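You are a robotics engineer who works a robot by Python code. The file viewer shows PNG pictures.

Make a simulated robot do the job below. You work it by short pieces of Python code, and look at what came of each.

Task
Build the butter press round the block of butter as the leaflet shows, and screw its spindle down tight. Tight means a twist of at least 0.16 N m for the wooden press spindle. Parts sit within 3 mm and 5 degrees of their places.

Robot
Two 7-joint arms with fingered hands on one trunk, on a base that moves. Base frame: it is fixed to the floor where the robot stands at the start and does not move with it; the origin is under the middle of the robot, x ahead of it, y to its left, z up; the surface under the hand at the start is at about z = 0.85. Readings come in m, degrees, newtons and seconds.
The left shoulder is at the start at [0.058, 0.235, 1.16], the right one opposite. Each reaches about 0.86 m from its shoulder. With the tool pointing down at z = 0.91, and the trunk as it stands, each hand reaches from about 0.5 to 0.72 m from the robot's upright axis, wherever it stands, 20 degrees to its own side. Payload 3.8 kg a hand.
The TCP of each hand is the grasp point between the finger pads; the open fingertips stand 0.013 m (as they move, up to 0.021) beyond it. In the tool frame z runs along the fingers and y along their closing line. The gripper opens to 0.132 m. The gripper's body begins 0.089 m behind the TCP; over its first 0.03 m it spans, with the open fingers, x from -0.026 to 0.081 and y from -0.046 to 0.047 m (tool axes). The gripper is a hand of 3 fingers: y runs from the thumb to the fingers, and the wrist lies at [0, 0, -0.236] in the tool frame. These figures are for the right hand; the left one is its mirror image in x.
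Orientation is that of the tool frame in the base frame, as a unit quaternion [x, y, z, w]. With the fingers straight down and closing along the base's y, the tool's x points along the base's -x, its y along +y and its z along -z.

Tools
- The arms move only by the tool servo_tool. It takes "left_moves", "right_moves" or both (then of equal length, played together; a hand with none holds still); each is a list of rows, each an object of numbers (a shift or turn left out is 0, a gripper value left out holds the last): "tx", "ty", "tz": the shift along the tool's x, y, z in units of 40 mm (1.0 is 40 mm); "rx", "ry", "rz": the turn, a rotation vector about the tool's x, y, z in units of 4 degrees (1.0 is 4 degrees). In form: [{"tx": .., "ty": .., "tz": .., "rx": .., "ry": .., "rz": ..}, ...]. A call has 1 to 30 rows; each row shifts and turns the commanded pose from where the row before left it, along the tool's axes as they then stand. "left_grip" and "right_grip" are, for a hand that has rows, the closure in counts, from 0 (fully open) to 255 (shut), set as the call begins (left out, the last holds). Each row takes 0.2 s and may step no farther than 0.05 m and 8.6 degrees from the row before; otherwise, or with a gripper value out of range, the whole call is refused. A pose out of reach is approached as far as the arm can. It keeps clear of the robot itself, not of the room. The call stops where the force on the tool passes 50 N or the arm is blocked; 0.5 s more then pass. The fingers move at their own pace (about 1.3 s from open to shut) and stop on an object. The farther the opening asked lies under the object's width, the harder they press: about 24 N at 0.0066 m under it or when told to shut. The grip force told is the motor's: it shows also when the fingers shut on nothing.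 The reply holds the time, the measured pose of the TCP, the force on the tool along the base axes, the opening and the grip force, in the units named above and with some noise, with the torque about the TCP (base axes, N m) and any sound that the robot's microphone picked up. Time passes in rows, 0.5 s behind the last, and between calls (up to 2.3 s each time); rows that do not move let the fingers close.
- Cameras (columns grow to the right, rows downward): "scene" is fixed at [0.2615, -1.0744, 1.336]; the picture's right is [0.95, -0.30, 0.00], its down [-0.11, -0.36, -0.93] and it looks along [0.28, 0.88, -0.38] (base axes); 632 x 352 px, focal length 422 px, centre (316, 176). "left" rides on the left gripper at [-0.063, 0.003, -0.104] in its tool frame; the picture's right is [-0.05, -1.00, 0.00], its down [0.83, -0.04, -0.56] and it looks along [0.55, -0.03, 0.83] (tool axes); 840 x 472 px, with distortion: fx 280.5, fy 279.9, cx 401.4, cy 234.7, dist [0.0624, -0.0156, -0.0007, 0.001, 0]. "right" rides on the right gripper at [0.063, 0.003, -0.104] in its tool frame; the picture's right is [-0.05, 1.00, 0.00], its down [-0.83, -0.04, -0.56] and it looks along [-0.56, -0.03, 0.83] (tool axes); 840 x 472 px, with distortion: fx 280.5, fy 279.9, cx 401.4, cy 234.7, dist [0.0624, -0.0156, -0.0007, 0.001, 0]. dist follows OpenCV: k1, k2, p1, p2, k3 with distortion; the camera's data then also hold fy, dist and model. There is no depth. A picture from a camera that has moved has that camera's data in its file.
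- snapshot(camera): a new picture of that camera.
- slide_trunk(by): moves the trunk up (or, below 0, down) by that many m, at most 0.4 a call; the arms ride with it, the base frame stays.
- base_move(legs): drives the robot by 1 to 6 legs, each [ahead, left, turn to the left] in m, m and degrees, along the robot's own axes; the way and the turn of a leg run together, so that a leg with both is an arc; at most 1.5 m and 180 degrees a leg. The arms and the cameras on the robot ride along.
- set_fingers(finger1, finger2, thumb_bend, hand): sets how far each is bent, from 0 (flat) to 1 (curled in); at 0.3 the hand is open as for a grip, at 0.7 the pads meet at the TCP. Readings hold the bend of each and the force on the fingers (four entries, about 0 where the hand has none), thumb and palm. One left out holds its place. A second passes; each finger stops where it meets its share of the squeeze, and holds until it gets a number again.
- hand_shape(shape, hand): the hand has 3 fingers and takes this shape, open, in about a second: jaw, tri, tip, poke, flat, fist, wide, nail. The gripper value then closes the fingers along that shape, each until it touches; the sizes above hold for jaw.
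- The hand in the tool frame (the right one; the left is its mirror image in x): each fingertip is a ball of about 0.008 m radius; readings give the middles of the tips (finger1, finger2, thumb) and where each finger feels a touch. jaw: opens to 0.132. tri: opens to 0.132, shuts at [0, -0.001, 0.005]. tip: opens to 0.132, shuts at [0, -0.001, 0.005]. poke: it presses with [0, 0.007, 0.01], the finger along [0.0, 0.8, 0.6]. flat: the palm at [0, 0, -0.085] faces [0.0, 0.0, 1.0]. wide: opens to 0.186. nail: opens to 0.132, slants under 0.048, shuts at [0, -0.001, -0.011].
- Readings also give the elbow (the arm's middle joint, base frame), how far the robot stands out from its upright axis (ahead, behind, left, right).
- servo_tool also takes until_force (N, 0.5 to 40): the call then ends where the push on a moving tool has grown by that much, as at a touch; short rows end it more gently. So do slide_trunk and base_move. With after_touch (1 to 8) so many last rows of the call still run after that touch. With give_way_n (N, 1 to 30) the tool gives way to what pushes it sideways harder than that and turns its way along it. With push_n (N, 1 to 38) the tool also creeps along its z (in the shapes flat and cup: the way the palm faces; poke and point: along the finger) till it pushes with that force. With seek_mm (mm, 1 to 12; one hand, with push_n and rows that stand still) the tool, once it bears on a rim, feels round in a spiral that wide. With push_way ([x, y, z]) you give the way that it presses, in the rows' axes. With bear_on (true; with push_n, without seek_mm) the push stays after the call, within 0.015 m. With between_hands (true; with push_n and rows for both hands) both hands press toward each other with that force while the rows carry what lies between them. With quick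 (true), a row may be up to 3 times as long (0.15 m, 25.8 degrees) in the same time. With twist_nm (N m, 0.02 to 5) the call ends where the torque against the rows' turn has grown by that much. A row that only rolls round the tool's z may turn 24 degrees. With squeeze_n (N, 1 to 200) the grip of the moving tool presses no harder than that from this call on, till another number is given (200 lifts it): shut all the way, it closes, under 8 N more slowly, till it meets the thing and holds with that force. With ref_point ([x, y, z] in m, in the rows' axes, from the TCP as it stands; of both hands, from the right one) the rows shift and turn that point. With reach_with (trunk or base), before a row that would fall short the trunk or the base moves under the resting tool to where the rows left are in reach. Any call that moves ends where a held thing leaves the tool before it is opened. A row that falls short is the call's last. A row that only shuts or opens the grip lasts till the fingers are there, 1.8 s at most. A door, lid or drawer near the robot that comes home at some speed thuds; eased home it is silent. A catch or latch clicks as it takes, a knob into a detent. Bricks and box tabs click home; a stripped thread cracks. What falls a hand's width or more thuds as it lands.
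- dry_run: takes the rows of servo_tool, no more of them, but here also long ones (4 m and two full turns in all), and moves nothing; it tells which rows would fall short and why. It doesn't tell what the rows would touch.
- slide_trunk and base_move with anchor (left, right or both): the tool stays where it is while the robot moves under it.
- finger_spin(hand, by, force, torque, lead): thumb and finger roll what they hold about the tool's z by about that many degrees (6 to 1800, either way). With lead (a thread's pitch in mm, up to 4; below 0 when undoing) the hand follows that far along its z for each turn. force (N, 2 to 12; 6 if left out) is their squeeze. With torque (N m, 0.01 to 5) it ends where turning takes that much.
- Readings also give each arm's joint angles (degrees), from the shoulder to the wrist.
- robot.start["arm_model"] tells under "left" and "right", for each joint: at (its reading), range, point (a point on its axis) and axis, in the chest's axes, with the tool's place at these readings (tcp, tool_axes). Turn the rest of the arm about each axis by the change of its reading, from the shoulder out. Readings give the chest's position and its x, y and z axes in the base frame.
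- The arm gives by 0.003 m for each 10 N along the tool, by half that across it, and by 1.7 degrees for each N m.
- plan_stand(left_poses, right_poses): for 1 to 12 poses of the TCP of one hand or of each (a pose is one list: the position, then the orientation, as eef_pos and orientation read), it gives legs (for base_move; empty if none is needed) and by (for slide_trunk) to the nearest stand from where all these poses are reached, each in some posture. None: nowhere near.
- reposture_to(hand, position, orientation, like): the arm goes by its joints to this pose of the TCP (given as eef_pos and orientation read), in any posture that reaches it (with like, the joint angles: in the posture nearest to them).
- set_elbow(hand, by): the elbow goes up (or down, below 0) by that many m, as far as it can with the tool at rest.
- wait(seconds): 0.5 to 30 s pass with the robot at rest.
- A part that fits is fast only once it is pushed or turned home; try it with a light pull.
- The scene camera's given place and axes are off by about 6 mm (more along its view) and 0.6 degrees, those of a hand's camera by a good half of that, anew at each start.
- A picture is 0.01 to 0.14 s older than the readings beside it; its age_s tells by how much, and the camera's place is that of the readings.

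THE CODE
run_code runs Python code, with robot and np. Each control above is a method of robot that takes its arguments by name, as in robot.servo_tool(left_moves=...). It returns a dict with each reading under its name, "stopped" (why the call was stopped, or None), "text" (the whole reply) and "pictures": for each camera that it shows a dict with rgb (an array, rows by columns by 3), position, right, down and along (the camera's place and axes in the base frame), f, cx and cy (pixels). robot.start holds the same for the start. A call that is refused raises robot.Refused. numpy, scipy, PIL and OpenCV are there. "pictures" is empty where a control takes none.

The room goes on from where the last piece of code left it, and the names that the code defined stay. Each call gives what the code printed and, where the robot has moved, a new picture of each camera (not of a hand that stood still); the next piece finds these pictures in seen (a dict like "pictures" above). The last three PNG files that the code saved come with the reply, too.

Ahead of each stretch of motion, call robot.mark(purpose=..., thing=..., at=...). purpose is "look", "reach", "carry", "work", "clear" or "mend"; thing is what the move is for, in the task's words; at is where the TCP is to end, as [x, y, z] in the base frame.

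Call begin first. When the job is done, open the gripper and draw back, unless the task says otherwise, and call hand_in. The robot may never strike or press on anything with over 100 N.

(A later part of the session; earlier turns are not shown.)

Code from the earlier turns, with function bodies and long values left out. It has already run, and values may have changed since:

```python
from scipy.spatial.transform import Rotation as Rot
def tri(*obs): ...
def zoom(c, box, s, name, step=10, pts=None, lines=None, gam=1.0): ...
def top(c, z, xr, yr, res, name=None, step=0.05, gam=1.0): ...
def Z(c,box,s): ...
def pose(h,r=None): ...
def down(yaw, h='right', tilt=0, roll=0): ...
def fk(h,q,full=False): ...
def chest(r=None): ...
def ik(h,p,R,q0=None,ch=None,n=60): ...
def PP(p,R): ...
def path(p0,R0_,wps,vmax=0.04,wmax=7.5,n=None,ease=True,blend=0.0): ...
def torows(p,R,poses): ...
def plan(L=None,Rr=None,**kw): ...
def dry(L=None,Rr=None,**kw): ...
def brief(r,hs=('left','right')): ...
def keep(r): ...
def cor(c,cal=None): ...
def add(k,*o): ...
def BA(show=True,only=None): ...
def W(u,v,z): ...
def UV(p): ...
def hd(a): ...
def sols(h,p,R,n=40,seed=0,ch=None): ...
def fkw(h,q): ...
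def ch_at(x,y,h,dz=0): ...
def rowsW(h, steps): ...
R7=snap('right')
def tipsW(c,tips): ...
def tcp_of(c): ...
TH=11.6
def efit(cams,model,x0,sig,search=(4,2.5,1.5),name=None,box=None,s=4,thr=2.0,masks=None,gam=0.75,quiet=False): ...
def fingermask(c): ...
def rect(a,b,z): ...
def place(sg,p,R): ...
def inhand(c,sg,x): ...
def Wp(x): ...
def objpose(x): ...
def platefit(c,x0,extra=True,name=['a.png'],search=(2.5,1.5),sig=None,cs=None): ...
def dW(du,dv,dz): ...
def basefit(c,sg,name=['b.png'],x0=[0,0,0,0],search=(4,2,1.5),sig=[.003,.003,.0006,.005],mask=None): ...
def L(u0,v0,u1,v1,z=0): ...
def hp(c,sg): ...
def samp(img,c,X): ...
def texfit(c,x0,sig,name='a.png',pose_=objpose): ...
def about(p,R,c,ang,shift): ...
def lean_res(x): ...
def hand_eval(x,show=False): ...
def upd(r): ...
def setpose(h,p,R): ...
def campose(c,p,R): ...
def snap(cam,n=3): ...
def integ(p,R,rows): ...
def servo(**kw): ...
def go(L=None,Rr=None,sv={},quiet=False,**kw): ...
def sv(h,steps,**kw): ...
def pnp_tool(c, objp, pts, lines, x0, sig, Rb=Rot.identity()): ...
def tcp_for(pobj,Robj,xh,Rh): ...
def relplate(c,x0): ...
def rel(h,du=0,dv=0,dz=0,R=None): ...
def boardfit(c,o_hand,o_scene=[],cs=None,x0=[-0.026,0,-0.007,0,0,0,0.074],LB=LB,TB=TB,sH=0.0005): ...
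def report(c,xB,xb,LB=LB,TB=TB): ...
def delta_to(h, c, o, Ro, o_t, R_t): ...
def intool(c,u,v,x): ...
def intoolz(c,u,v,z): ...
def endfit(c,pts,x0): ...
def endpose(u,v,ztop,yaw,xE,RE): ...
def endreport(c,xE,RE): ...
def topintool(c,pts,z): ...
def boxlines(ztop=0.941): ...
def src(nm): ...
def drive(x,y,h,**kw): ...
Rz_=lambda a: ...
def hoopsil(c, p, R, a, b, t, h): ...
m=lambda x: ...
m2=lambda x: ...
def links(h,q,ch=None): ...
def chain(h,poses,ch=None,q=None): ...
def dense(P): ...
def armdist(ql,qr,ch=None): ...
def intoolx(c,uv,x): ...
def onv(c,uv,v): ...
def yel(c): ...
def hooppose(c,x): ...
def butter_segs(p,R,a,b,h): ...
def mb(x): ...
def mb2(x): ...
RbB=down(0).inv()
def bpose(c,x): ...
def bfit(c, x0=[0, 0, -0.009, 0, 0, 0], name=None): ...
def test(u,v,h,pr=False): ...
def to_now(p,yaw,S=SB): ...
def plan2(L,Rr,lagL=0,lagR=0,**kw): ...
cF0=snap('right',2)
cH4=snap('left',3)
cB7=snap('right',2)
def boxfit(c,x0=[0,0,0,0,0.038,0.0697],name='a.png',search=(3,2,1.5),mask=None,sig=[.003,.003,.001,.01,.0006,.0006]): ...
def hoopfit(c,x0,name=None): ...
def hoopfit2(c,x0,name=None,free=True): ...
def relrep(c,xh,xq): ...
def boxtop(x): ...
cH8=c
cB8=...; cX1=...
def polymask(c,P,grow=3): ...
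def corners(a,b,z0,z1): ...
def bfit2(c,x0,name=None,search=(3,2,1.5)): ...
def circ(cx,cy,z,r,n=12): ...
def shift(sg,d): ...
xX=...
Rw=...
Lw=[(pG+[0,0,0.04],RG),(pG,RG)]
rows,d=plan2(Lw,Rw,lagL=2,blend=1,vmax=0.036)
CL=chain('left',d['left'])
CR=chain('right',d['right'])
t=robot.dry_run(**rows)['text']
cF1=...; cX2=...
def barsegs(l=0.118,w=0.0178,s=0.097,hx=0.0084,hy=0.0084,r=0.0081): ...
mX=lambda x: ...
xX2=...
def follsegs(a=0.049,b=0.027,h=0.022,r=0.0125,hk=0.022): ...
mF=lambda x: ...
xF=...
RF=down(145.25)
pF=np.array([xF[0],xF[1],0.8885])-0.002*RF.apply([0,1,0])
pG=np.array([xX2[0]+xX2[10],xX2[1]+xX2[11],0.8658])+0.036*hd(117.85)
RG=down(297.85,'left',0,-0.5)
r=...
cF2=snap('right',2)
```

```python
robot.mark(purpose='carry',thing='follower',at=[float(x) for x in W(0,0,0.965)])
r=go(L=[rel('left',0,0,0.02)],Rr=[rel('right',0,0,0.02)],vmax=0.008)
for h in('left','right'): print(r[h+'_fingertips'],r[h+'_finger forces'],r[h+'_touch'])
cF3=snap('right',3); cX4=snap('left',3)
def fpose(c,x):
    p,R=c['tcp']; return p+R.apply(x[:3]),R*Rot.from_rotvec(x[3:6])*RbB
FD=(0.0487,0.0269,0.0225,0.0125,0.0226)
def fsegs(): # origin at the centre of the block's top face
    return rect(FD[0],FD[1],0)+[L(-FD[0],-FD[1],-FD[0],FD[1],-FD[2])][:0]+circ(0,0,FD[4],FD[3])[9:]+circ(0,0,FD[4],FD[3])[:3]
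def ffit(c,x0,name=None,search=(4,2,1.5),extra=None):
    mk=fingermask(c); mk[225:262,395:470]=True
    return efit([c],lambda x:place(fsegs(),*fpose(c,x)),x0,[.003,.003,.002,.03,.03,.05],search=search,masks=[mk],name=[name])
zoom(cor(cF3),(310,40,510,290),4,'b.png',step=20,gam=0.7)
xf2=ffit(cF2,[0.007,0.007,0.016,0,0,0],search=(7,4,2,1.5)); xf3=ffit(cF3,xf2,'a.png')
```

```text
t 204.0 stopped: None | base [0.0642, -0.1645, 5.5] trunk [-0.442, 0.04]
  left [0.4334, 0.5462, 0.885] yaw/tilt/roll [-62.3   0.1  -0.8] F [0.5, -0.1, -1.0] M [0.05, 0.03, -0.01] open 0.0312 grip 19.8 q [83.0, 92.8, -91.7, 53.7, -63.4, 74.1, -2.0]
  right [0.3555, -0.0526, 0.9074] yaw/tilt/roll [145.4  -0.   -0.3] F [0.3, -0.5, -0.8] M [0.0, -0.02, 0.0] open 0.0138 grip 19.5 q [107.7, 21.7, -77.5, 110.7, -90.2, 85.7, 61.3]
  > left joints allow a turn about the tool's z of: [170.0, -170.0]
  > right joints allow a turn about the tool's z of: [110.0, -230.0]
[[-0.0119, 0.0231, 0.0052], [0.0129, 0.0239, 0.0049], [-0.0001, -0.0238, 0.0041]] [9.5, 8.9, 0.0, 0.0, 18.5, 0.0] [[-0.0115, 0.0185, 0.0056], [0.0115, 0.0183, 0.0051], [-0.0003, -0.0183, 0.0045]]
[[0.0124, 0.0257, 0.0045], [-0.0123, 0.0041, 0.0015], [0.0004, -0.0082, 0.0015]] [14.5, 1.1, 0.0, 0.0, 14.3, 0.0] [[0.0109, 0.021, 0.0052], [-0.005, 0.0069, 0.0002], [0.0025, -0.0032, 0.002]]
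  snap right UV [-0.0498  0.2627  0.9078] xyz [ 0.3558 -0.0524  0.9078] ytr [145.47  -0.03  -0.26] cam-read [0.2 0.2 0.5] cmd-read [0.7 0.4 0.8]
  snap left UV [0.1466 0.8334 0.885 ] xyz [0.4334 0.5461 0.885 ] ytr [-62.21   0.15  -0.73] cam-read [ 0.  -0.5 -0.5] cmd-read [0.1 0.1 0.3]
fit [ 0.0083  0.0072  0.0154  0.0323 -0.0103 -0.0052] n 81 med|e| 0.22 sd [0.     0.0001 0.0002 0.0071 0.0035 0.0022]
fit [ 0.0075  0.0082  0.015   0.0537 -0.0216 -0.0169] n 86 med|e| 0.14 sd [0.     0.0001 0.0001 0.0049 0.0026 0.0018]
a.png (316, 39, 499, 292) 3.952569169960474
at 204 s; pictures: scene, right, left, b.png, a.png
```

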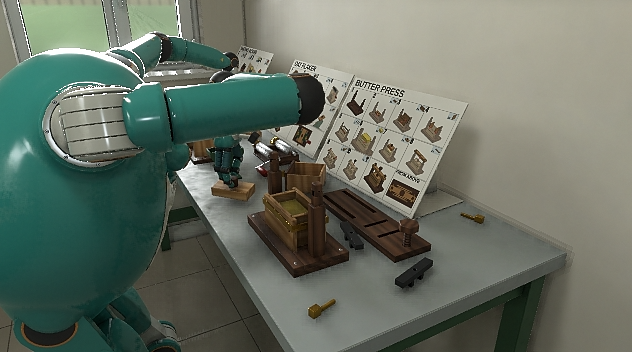

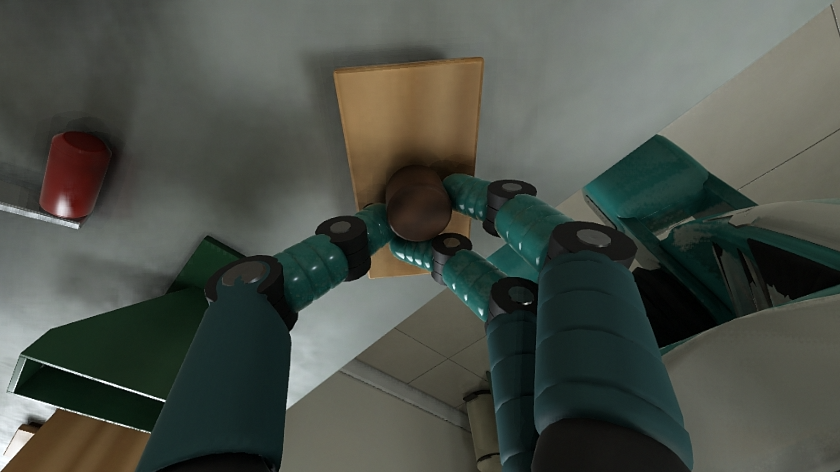

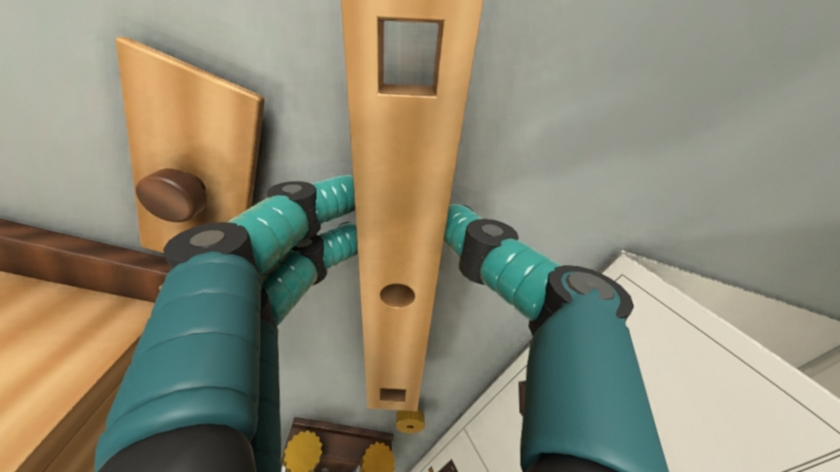

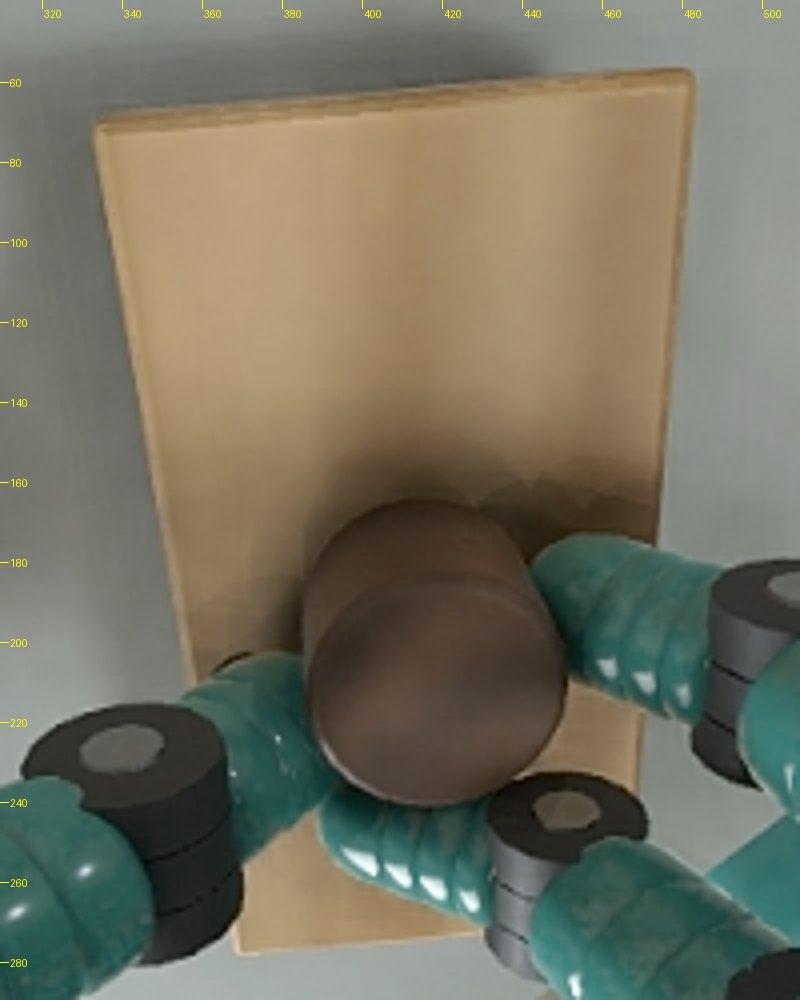

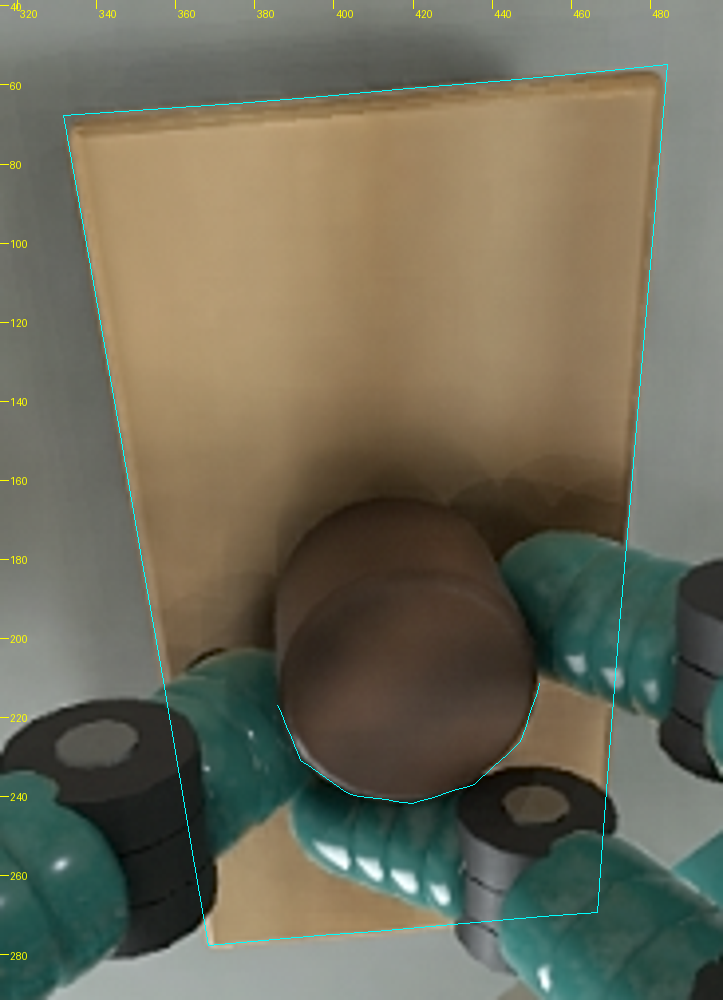

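```python
RhF=Rot.from_rotvec(xf3[3:6])*RbB
pt,Rt=tcp_for(W(-0.0012,0.001,0.976),Rz_(TH+90),xf3,RhF); print(UV(pt))
Rw=[(W(-0.047,0.25,0.99),down(143)),(W(-0.03,0.17,1.085),down(128)),(pt+dW(-0.002,0.025,0.10),Rt),(pt+[0,0,0.05],Rt),(pt,Rt)]
Lw=[(W(0.147,0.82,1.0),down(296,'left')),(W(0.13,0.70,1.09),down(290,'left')),(W(0.07,0.45,1.095),down(281.6,'left'))]
rows,d=plan2(Lw,Rw,lagL=0,blend=1,vmax=0.032)
CL=chain('left',d['left']); CR=chain('right',d['right'])
for (ql,_),(qr,_),(p,R),(p2,_) in list(zip(CL,CR,d['right'],d['left'])): print(armdist(ql,qr)[0],UV(p),UV(p2),ql)
t=robot.dry_run(**rows)['text']; print(t)
```

```text
[0.0079 0.0087 0.9904]
0.286 [-0.0493  0.2624  0.9213] [0.1469 0.8333 0.9015] [ 85.   93.5 -91.5  53.5 -64.4  76.2  -2.1]
0.287 [-0.0488  0.2596  0.9467] [0.1471 0.8313 0.9326] [ 89.   95.2 -91.1  54.4 -66.5  80.   -1.6]
0.291 [-0.0478  0.2544  0.9731] [0.1472 0.8274 0.9642] [ 93.4  96.6 -90.7  55.3 -68.7  84.1  -1. ]
0.296 [-0.0465  0.2476  0.9976] [0.1471 0.822  0.9918] [ 97.4  97.6 -90.3  56.1 -70.7  87.7  -0.3]
0.305 [-0.0441  0.2354  1.024 ] [0.1465 0.8128 1.0163] [101.3  98.4 -90.   57.6 -72.5  91.1   0.6]
0.319 [-0.0405  0.218   1.0502] [0.1443 0.7926 1.0412] [105.8  99.8 -89.6  62.  -74.2  94.4   3.6]
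0.336 [-0.0361  0.1975  1.0716] [0.1407 0.7649 1.0639] [110.1 101.1 -89.2  67.9 -75.1  97.6   8. ]
0.355 [-0.0314  0.1761  1.0838] [0.1361 0.734  1.0812] [113.6 102.  -88.7  74.1 -75.1 100.   12.9]
0.375 [-0.0257  0.1533  1.0864] [0.1308 0.7041 1.0897] [115.7 102.6 -88.1  80.1 -74.4 101.1  17.7]
0.402 [-0.0178  0.1251  1.0879] [0.1252 0.6767 1.091 ] [116.5 103.  -87.5  85.8 -73.5 101.   22.1]
0.431 [-0.009   0.0948  1.0891] [0.1192 0.6485 1.0921] [117.3 103.  -86.8  91.  -72.4 100.9  26.6]
0.46 [-0.001   0.0659  1.09  ] [0.1128 0.6195 1.093 ] [118.  102.5 -86.1  95.8 -71.2 100.6  31.2]
0.468 [0.0046 0.0421 1.0904] [0.106  0.5897 1.0937] [118.8 101.6 -85.3 100.3 -70.  100.2  36. ]
0.468 [0.0068 0.0249 1.0846] [0.0987 0.559  1.0942] [119.5 100.1 -84.4 104.4 -68.7  99.7  40.8]
0.468 [0.0078 0.0111 1.0557] [0.0909 0.5275 1.0946] [120.2  98.  -83.4 108.1 -67.3  99.1  45.8]
0.468 [0.0079 0.0087 1.0277] [0.0825 0.4951 1.0949] [120.8  95.4 -82.3 111.4 -66.   98.3  51. ]
0.455 [0.0079 0.0087 1.0032] [0.0743 0.4652 1.095 ] [121.4  92.5 -81.2 114.  -64.9  97.5  55.8]
0.439 [0.0079 0.0087 0.9904] [0.07  0.45  1.095] [121.7  90.8 -80.6 115.1 -64.3  97.1  58.2]
every row is in reach
left fingertips at the last pose, as now bent (base frame): [[0.408, 0.161, 1.09], [0.413, 0.138, 1.09], [0.458, 0.159, 1.091]]
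right fingertips at the last pose, as now bent (base frame): [[0.44, -0.306, 0.988], [0.457, -0.279, 0.989], [0.471, -0.288, 0.989]]
at 204 s; pictures: scene
```

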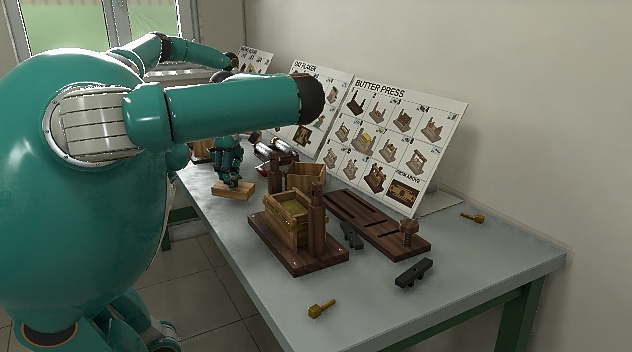

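```python
r=servo(**rows); brief(r)
for h in('left','right'): print(r[h+'_fingertips'],r[h+'_finger forces'])
c=snap('right',3); cF4=c
xf4=ffit(c,xf3,'a.png',search=(3,2,1.5))
def fbox(c,xf,xq0,name='b.png'):
    o,Ro=fpose(c,xf); mk=polymask(c,o+Ro.apply(corners(FD[0],FD[1],0,-FD[2])),2)|fingermask(c)
    xq=boxfit(c,xq0,mask=mk,search=(3,1.5,1.2),sig=[.003,.003,.001,.004,.0002,.0002],name=name)
    print('bottom-box',np.round((UV(o+Ro.apply([0,0,-FD[2]]))-[xq[0],xq[1],0.941+xq[2]])*1000,2),np.round((Rz_(-TH-90-np.degrees(xq[3]))*Ro).as_euler('ZYX',degrees=True),2)); return xq
xq=fbox(c,xf4,[-0.0012,0.001,0,-0.002,0.0385,0.07])
zoom(cor(snap('scene',4)),(240,130,350,260),8,'c.png',step=10,gam=0.7)
```

```text
t 208.0 stopped: None | base [0.0642, -0.1645, 5.5] trunk [-0.442, 0.04]
  left [0.4351, 0.157, 1.0955] yaw/tilt/roll [-78.1  -0.1   0.1] F [1.0, -0.2, -1.1] M [0.04, -0.01, -0.01] open 0.0311 grip 19.5 q [117.4, 90.6, -75.8, 115.1, -65.0, 98.2, 58.9]
  right [0.4632, -0.2894, 0.9908] yaw/tilt/roll [100.7  -1.7   3.1] F [-1.4, -0.4, -1.3] M [0.0, -0.06, 0.02] open 0.0127 grip 20.1 q [100.6, 66.3, -66.2, 121.2, -76.4, 95.0, 72.9]
  > left joints allow a turn about the tool's z of: [230.0, -110.0]
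  > right joints allow a turn about the tool's z of: [100.0, -240.0]
[[-0.0114, 0.0223, 0.0046], [0.0122, 0.0234, 0.0051], [-0.0001, -0.0238, 0.0041]] [9.2, 10.0, 0.0, 0.1, 19.2, 0.0]
[[0.0124, 0.0257, 0.0045], [-0.0116, 0.005, 0.0029], [0.0004, -0.0082, 0.0015]] [16.0, 0.9, 0.0, 0.0, 15.3, 0.0]
  snap right UV [0.0076 0.009  0.9908] xyz [ 0.463  -0.2894  0.9908] ytr [100.7   -1.58   3.14] cam-read [-1.3  0.4  0.7] cmd-read [ 0.1 -0.1 -0.3]
fit [ 0.0081  0.0085  0.0135  0.0018 -0.0024 -0.0175] n 91 med|e| 0.16 sd [0.     0.     0.0001 0.005  0.0025 0.0017]
a.png (316, 37, 503, 290) 3.952569169960474
fit [-0.0019  0.0012  0.0006  0.0001  0.0388  0.0702] n 83 med|e| 0.14 sd [0.0001 0.     0.0007 0.0013 0.0002 0.0001]
b.png (290, 0, 509, 285) 3.508771929824561
bottom-box [-1.03 -1.04 13.93] [0.09 1.39 3.07]
at 208 s; pictures: scene, right, left, a.png, b.png, c.png
```

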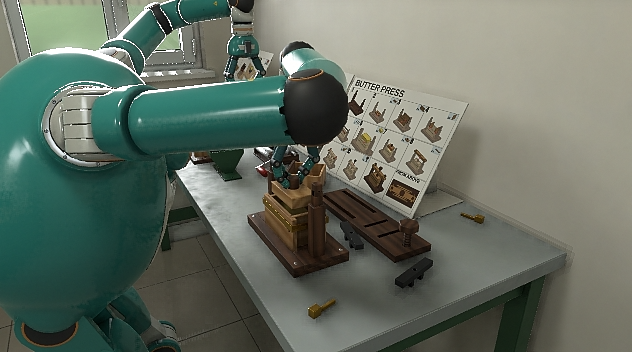

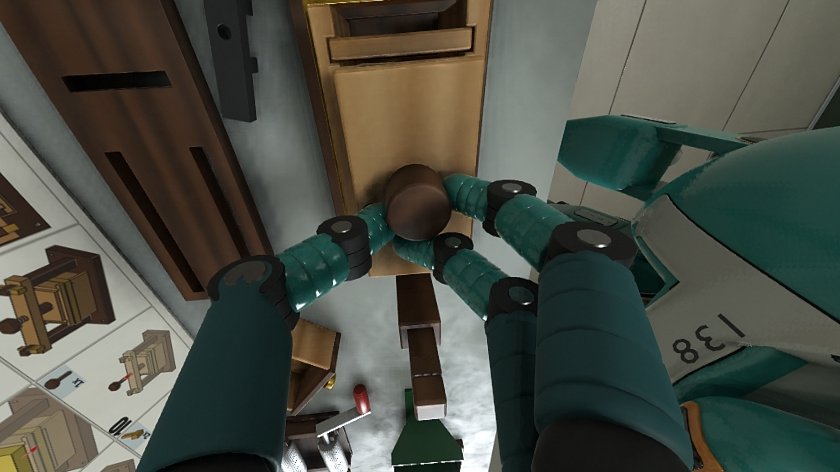

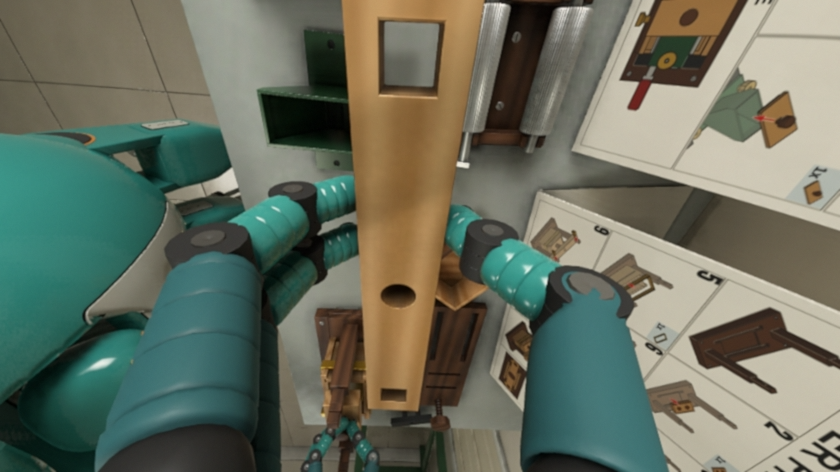

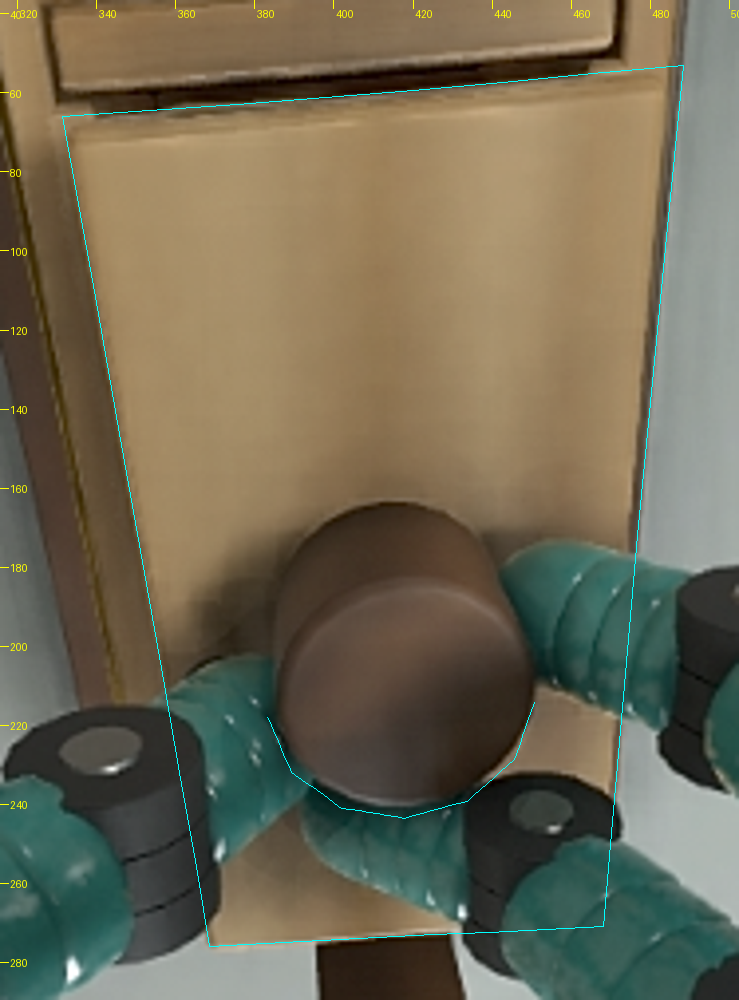

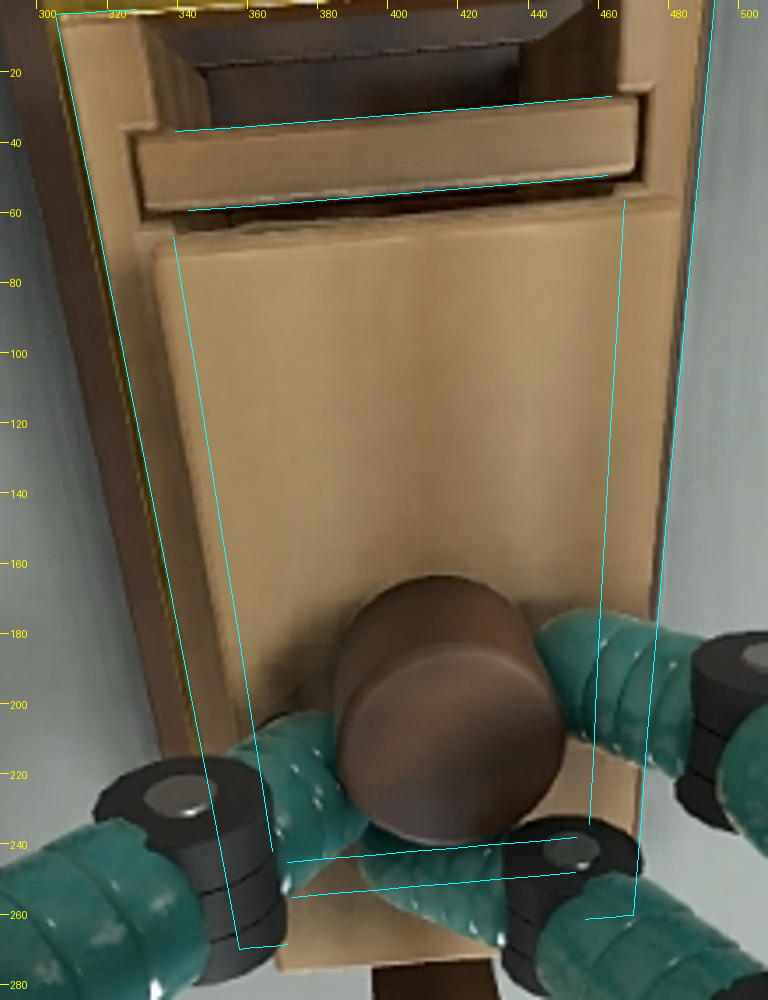

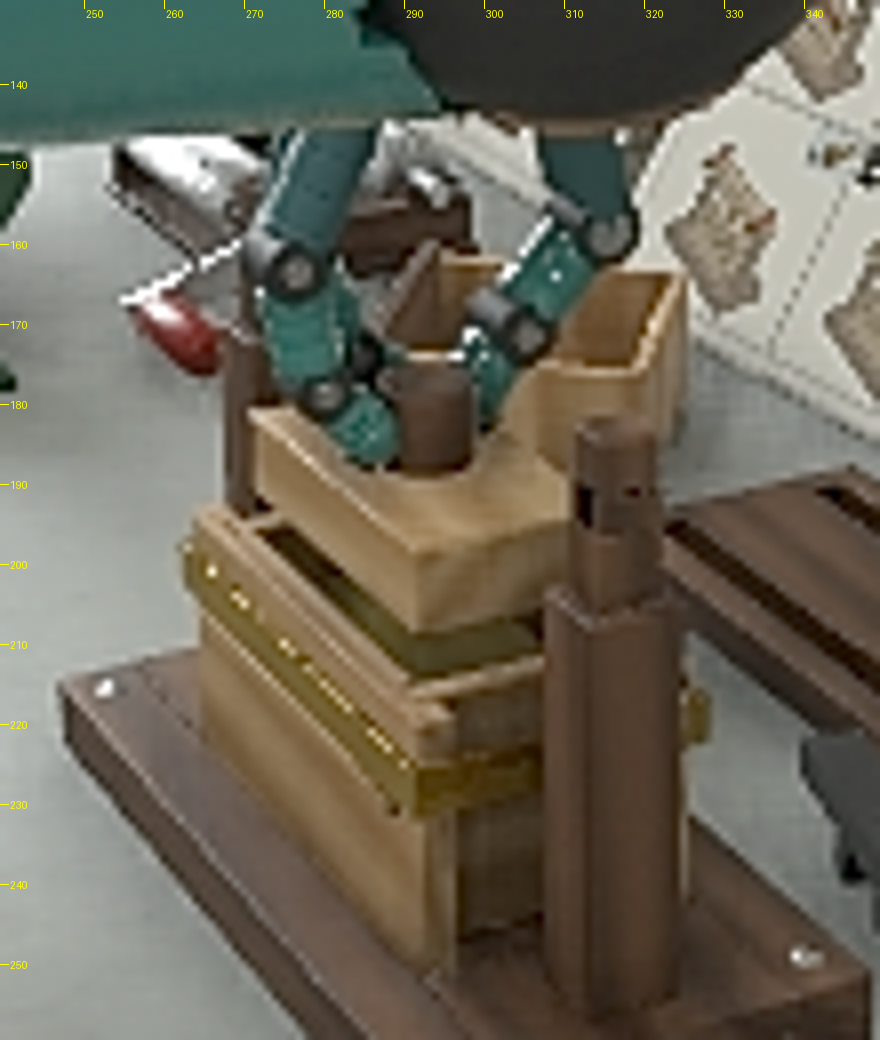

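```python
def arc(z,r,a0,a1,n=6):
    a=np.radians(np.linspace(a0,a1,n+1)); k=1/np.cos((a[1]-a[0])/2)**0.6; P=np.c_[r*k*np.cos(a),r*k*np.sin(a),np.full(n+1,z)]; return [(tuple(P[i]),tuple(P[i+1])) for i in range(n)]
a_,b_=0.0482,0.0267
clean=[L(-a_,-b_,a_,-b_),L(-a_,b_,a_,b_),L(a_,-b_,a_,b_),L(-a_-.0004,-b_,-a_-.0004,b_,-FD[2])]
knob=arc(0,0.0123,110,250)+arc(FD[4],0.0121,-70,70)
xf3=efit([cF3],lambda x:place(clean+knob,*fpose(cF3,x)),xf3,[.003,.003,.002,.03,.03,.05],search=(2.5,1.5),masks=[fingermask(cF3)&(np.arange(840)[None]<390)|fingermask(cF3)&(np.arange(840)[None]>440)],name=['a.png'])
x_=efit([cF2],lambda x:place(clean+knob,*fpose(cF2,x)),xf2,[.003,.003,.002,.03,.03,.05],search=(2.5,1.5),masks=[fingermask(cF3)&(np.arange(840)[None]<390)|fingermask(cF3)&(np.arange(840)[None]>440)])
print('on the table',(Rz_(-145.25)*fpose(cF2,x_)[1]).as_euler('ZYX',degrees=True),fpose(cF2,x_)[0])
zoom(cor(cF4),(310,40,510,290),4,'b.png',step=20,gam=0.7,lines=place(clean+knob,*fpose(cF4,xf3)))
xq=fbox(cF4,xf3,xq,None)
```

```text
fit [ 0.0073  0.0082  0.0148  0.0425 -0.0272 -0.0201] n 119 med|e| 0.27 sd [0.0001 0.0001 0.0001 0.0047 0.002  0.0019]
a.png (317, 41, 498, 292) 3.9840637450199203
fit [ 0.0075  0.0071  0.0152  0.0438  0.0014 -0.0045] n 117 med|e| 0.25 sd [0.0001 0.0001 0.0001 0.0057 0.0023 0.0019]
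on the table [ 0.402   0.1008 -2.6727] [ 0.3586 -0.0617  0.8734]
fit [-0.002   0.0012  0.0004  0.0004  0.0388  0.0702] n 103 med|e| 0.12 sd [0.0001 0.     0.0004 0.0012 0.0001 0.0001]
bottom-box [ 0.07  0.26 12.77] [ 0.17 -0.02  0.72]
at 208 s; pictures: a.png, b.png
```

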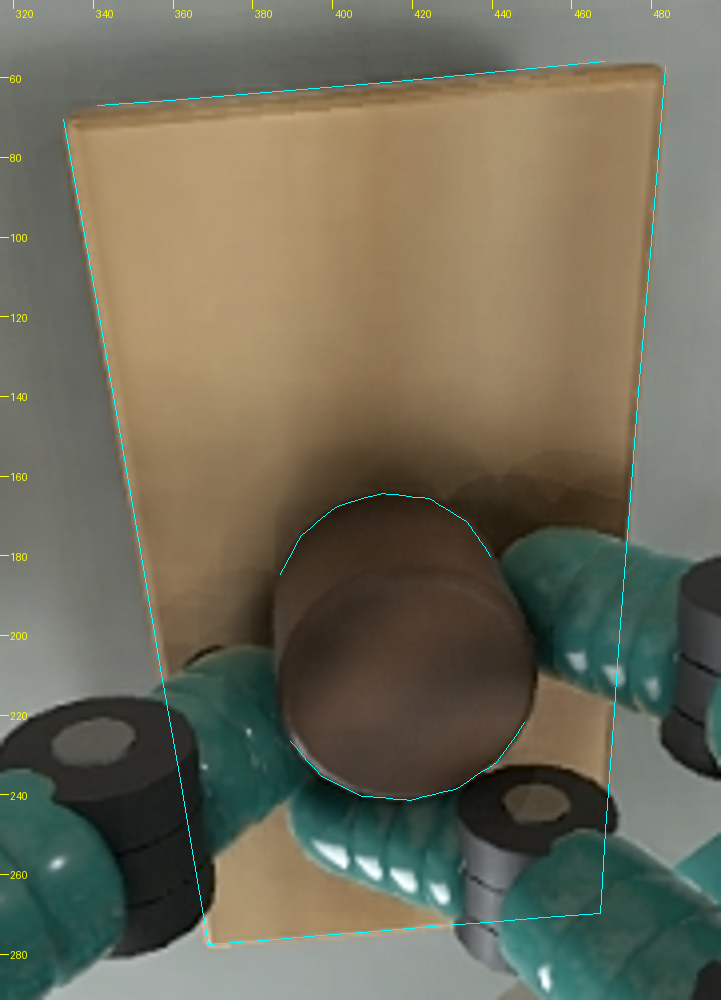

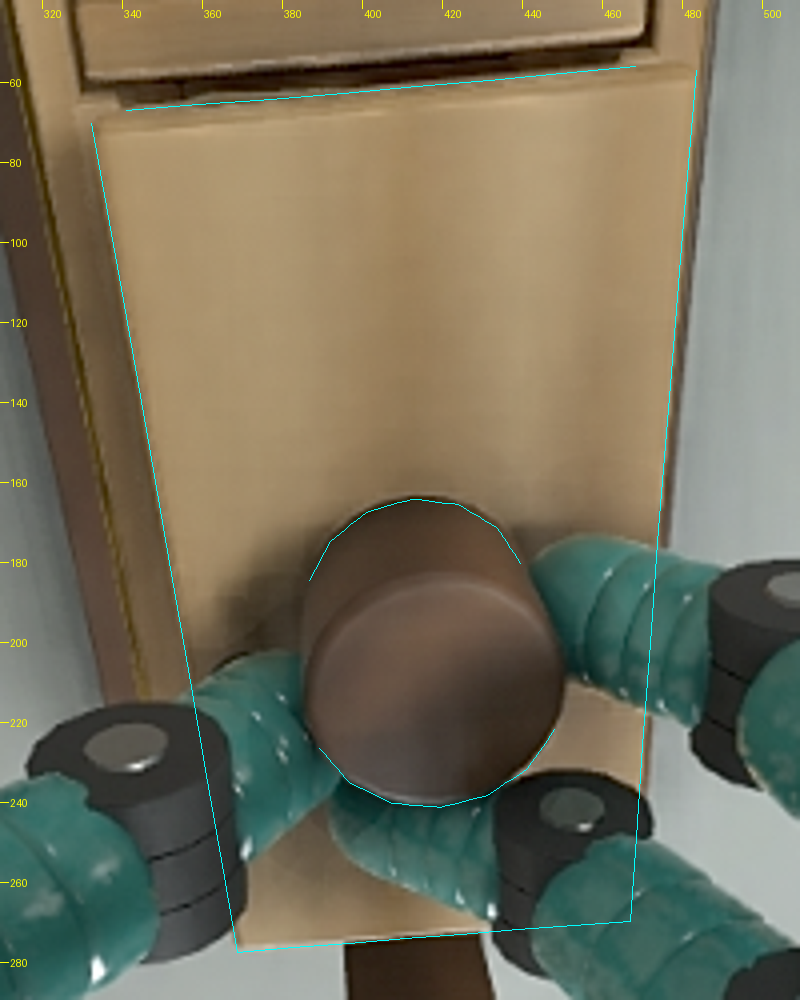

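```python
r=sv('right',[dW(0.0004,0,-0.004),dW(0,0,-0.004)]+[dW(0,0,-0.003)]*8,until_force=2.5)
c=snap('right',3); cF5=c
zoom(cor(c),(280,0,540,320),3,'b.png',step=20,gam=0.7,lines=place(clean+knob,*fpose(c,xf3)))
zoom(cor(snap('scene',4)),(240,130,350,260),8,'c.png',step=10,gam=0.7)
print(UV(fpose(c,xf3)[0]))
```

```text
t 210.6 stopped: stopped in row 10 (right hand): the force on the tool changed by as much as was asked; the commanded pose now lies on the row's line, as far along as the tool got | base [0.0642, -0.1645, 5.5] trunk [-0.443, 0.038]
  right [0.4638, -0.2891, 0.9625] yaw/tilt/roll [100.7  -1.7   3.1] F [0.1, -0.2, 1.1] M [0.01, 0.0, -0.01] open 0.0127 grip 19.7 q [97.5, 65.5, -67.7, 121.8, -80.3, 92.8, 73.1]
  > right joints allow a turn about the tool's z of: [100.0, -240.0]
  > stopped in row 10 (right hand): the force on the tool changed by as much as was asked; the commanded pose now lies on the row's line, as far along as the tool got
   UV [0.0084 0.0091 0.9625] tips [[0.0124, 0.0257, 0.0045], [-0.012, 0.006, 0.0044], [0.0004, -0.0082, 0.0015]] ff [16.9, 0.8, 0.1, 0.0, 16.1, 0.0]
  snap right UV [0.0083 0.0091 0.9621] xyz [ 0.4637 -0.2891  0.9621] ytr [100.69  -1.62   3.1 ] cam-read [-0.2 -0.1 -1.3] cmd-read 
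[-0.0008  0.0015  0.9479]
at 211 s; pictures: scene, right, b.png, c.png
```

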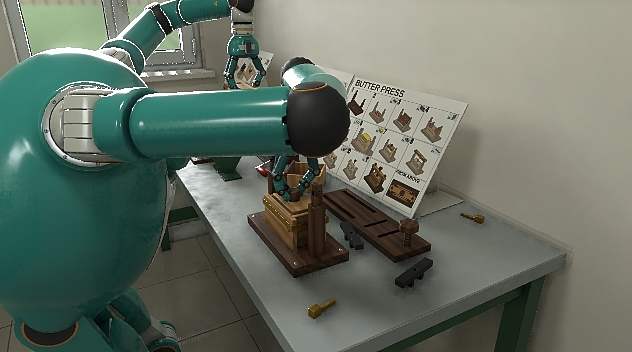

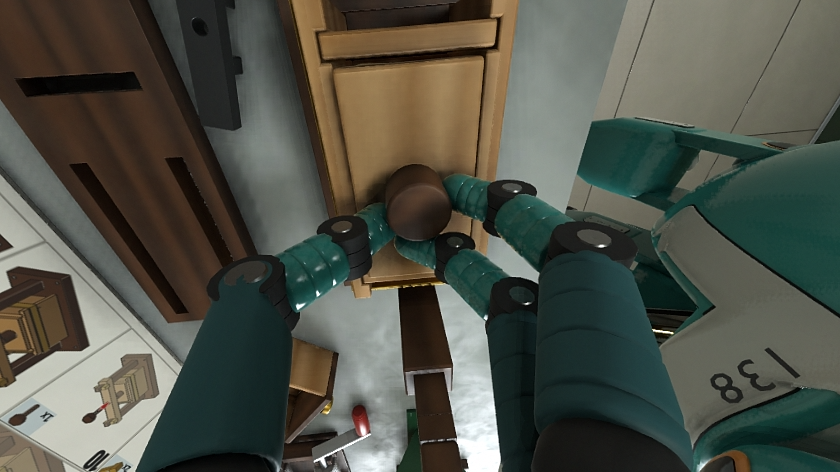

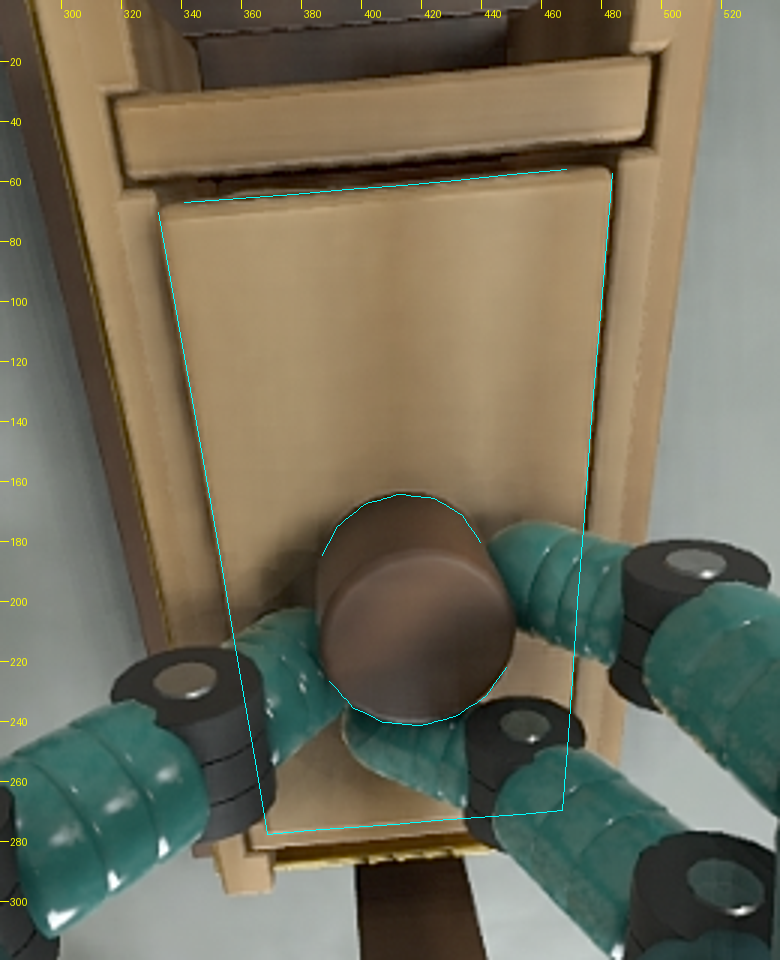

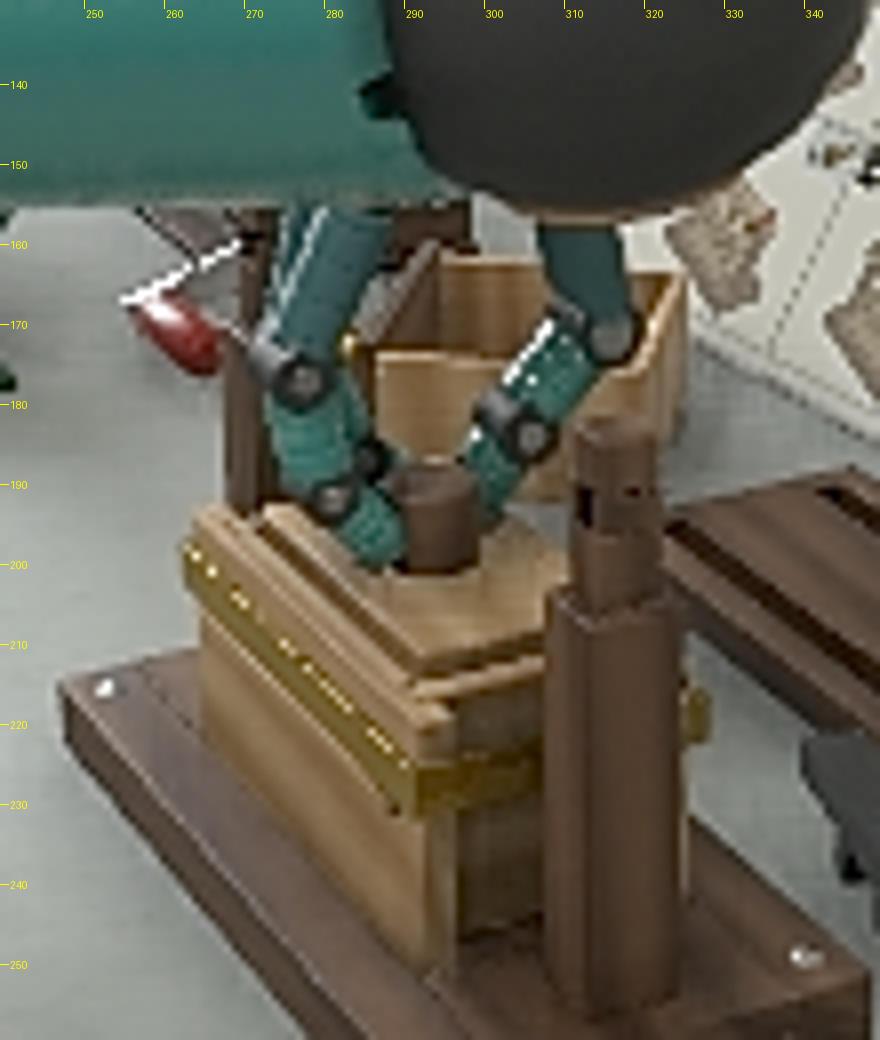

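```python
zoom(cor(cB7),(495,100,575,145),14,'a.png',step=10,gam=0.7)
zoom(cor(cH8),(300,345,380,395),14,'b.png',step=10,gam=0.7)
zoom(cor(cB7),(135,192,200,247),14,'c.png',step=10,gam=0.7)
```

```text
at 211 s; pictures: a.png, b.png, c.png
```

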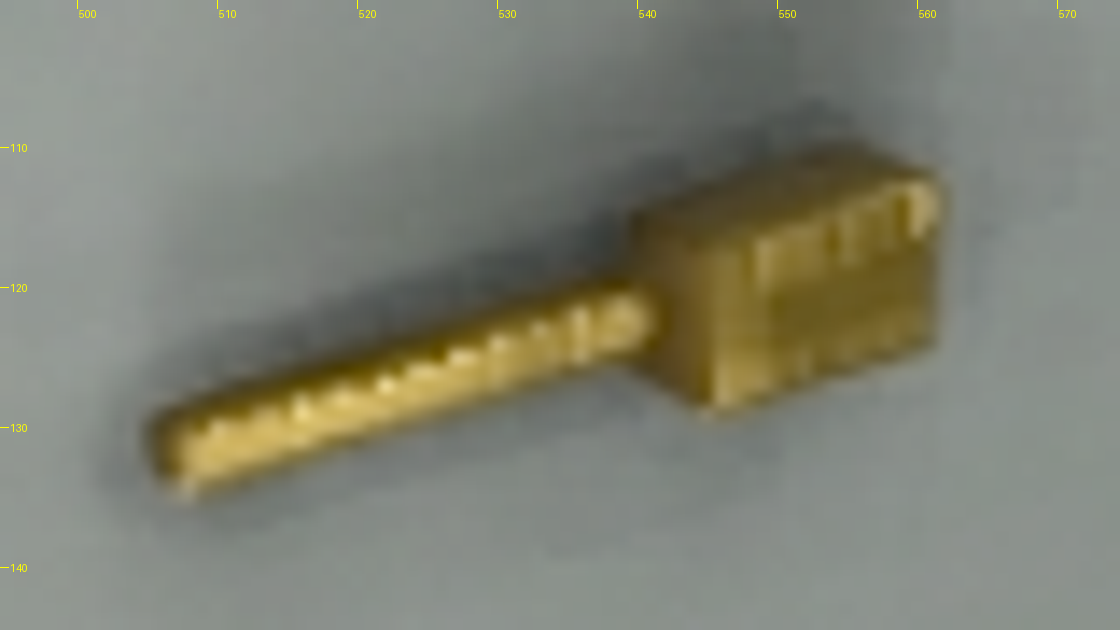

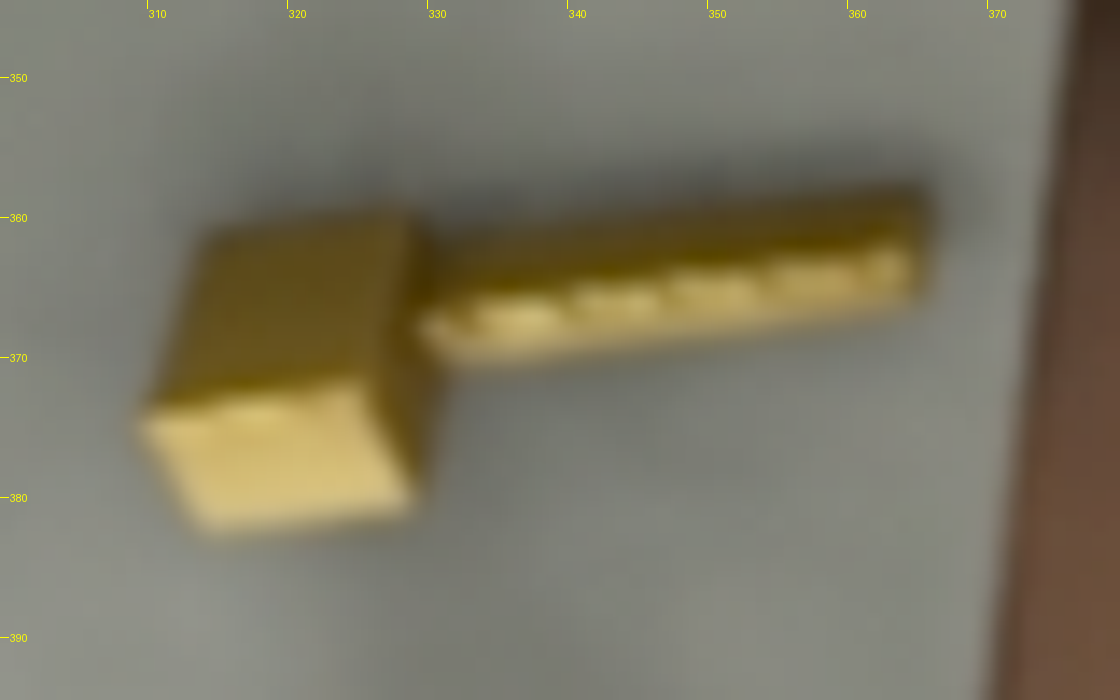

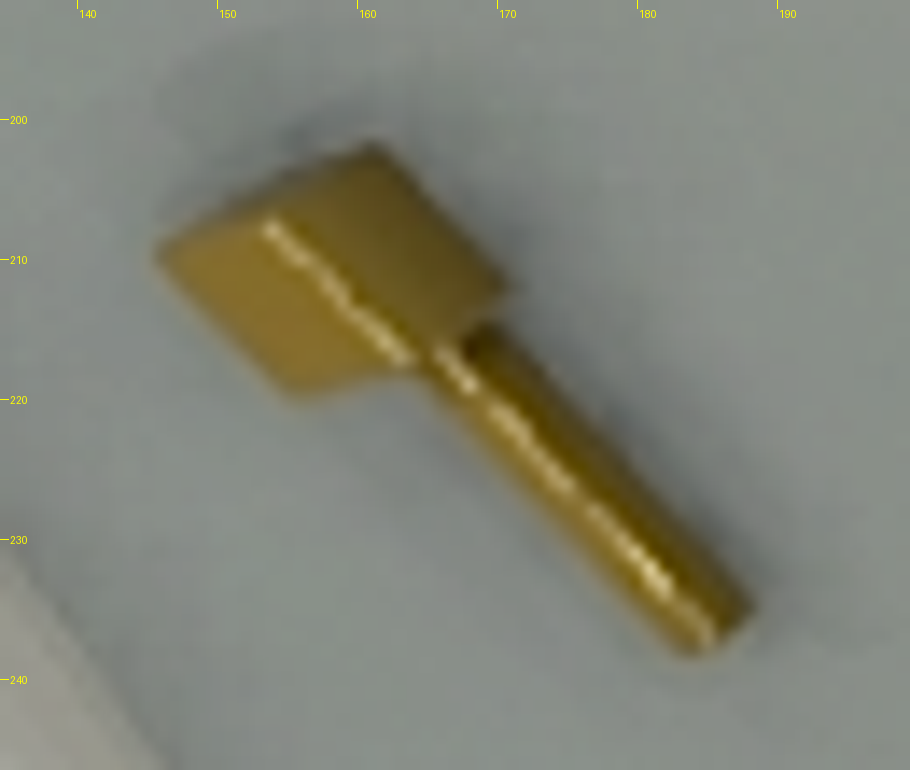

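```python
zoom(cor(cB8),(375,310,445,430),8,'a.png',step=10,gam=0.6)
zoom(cor(R7),(720,200,840,290),10,'b.png',step=10,gam=0.6)
zoom(cor(cH4),(365,225,425,300),12,'c.png',step=10,gam=0.7)
```

```text
at 211 s; pictures: a.png, b.png, c.png
```

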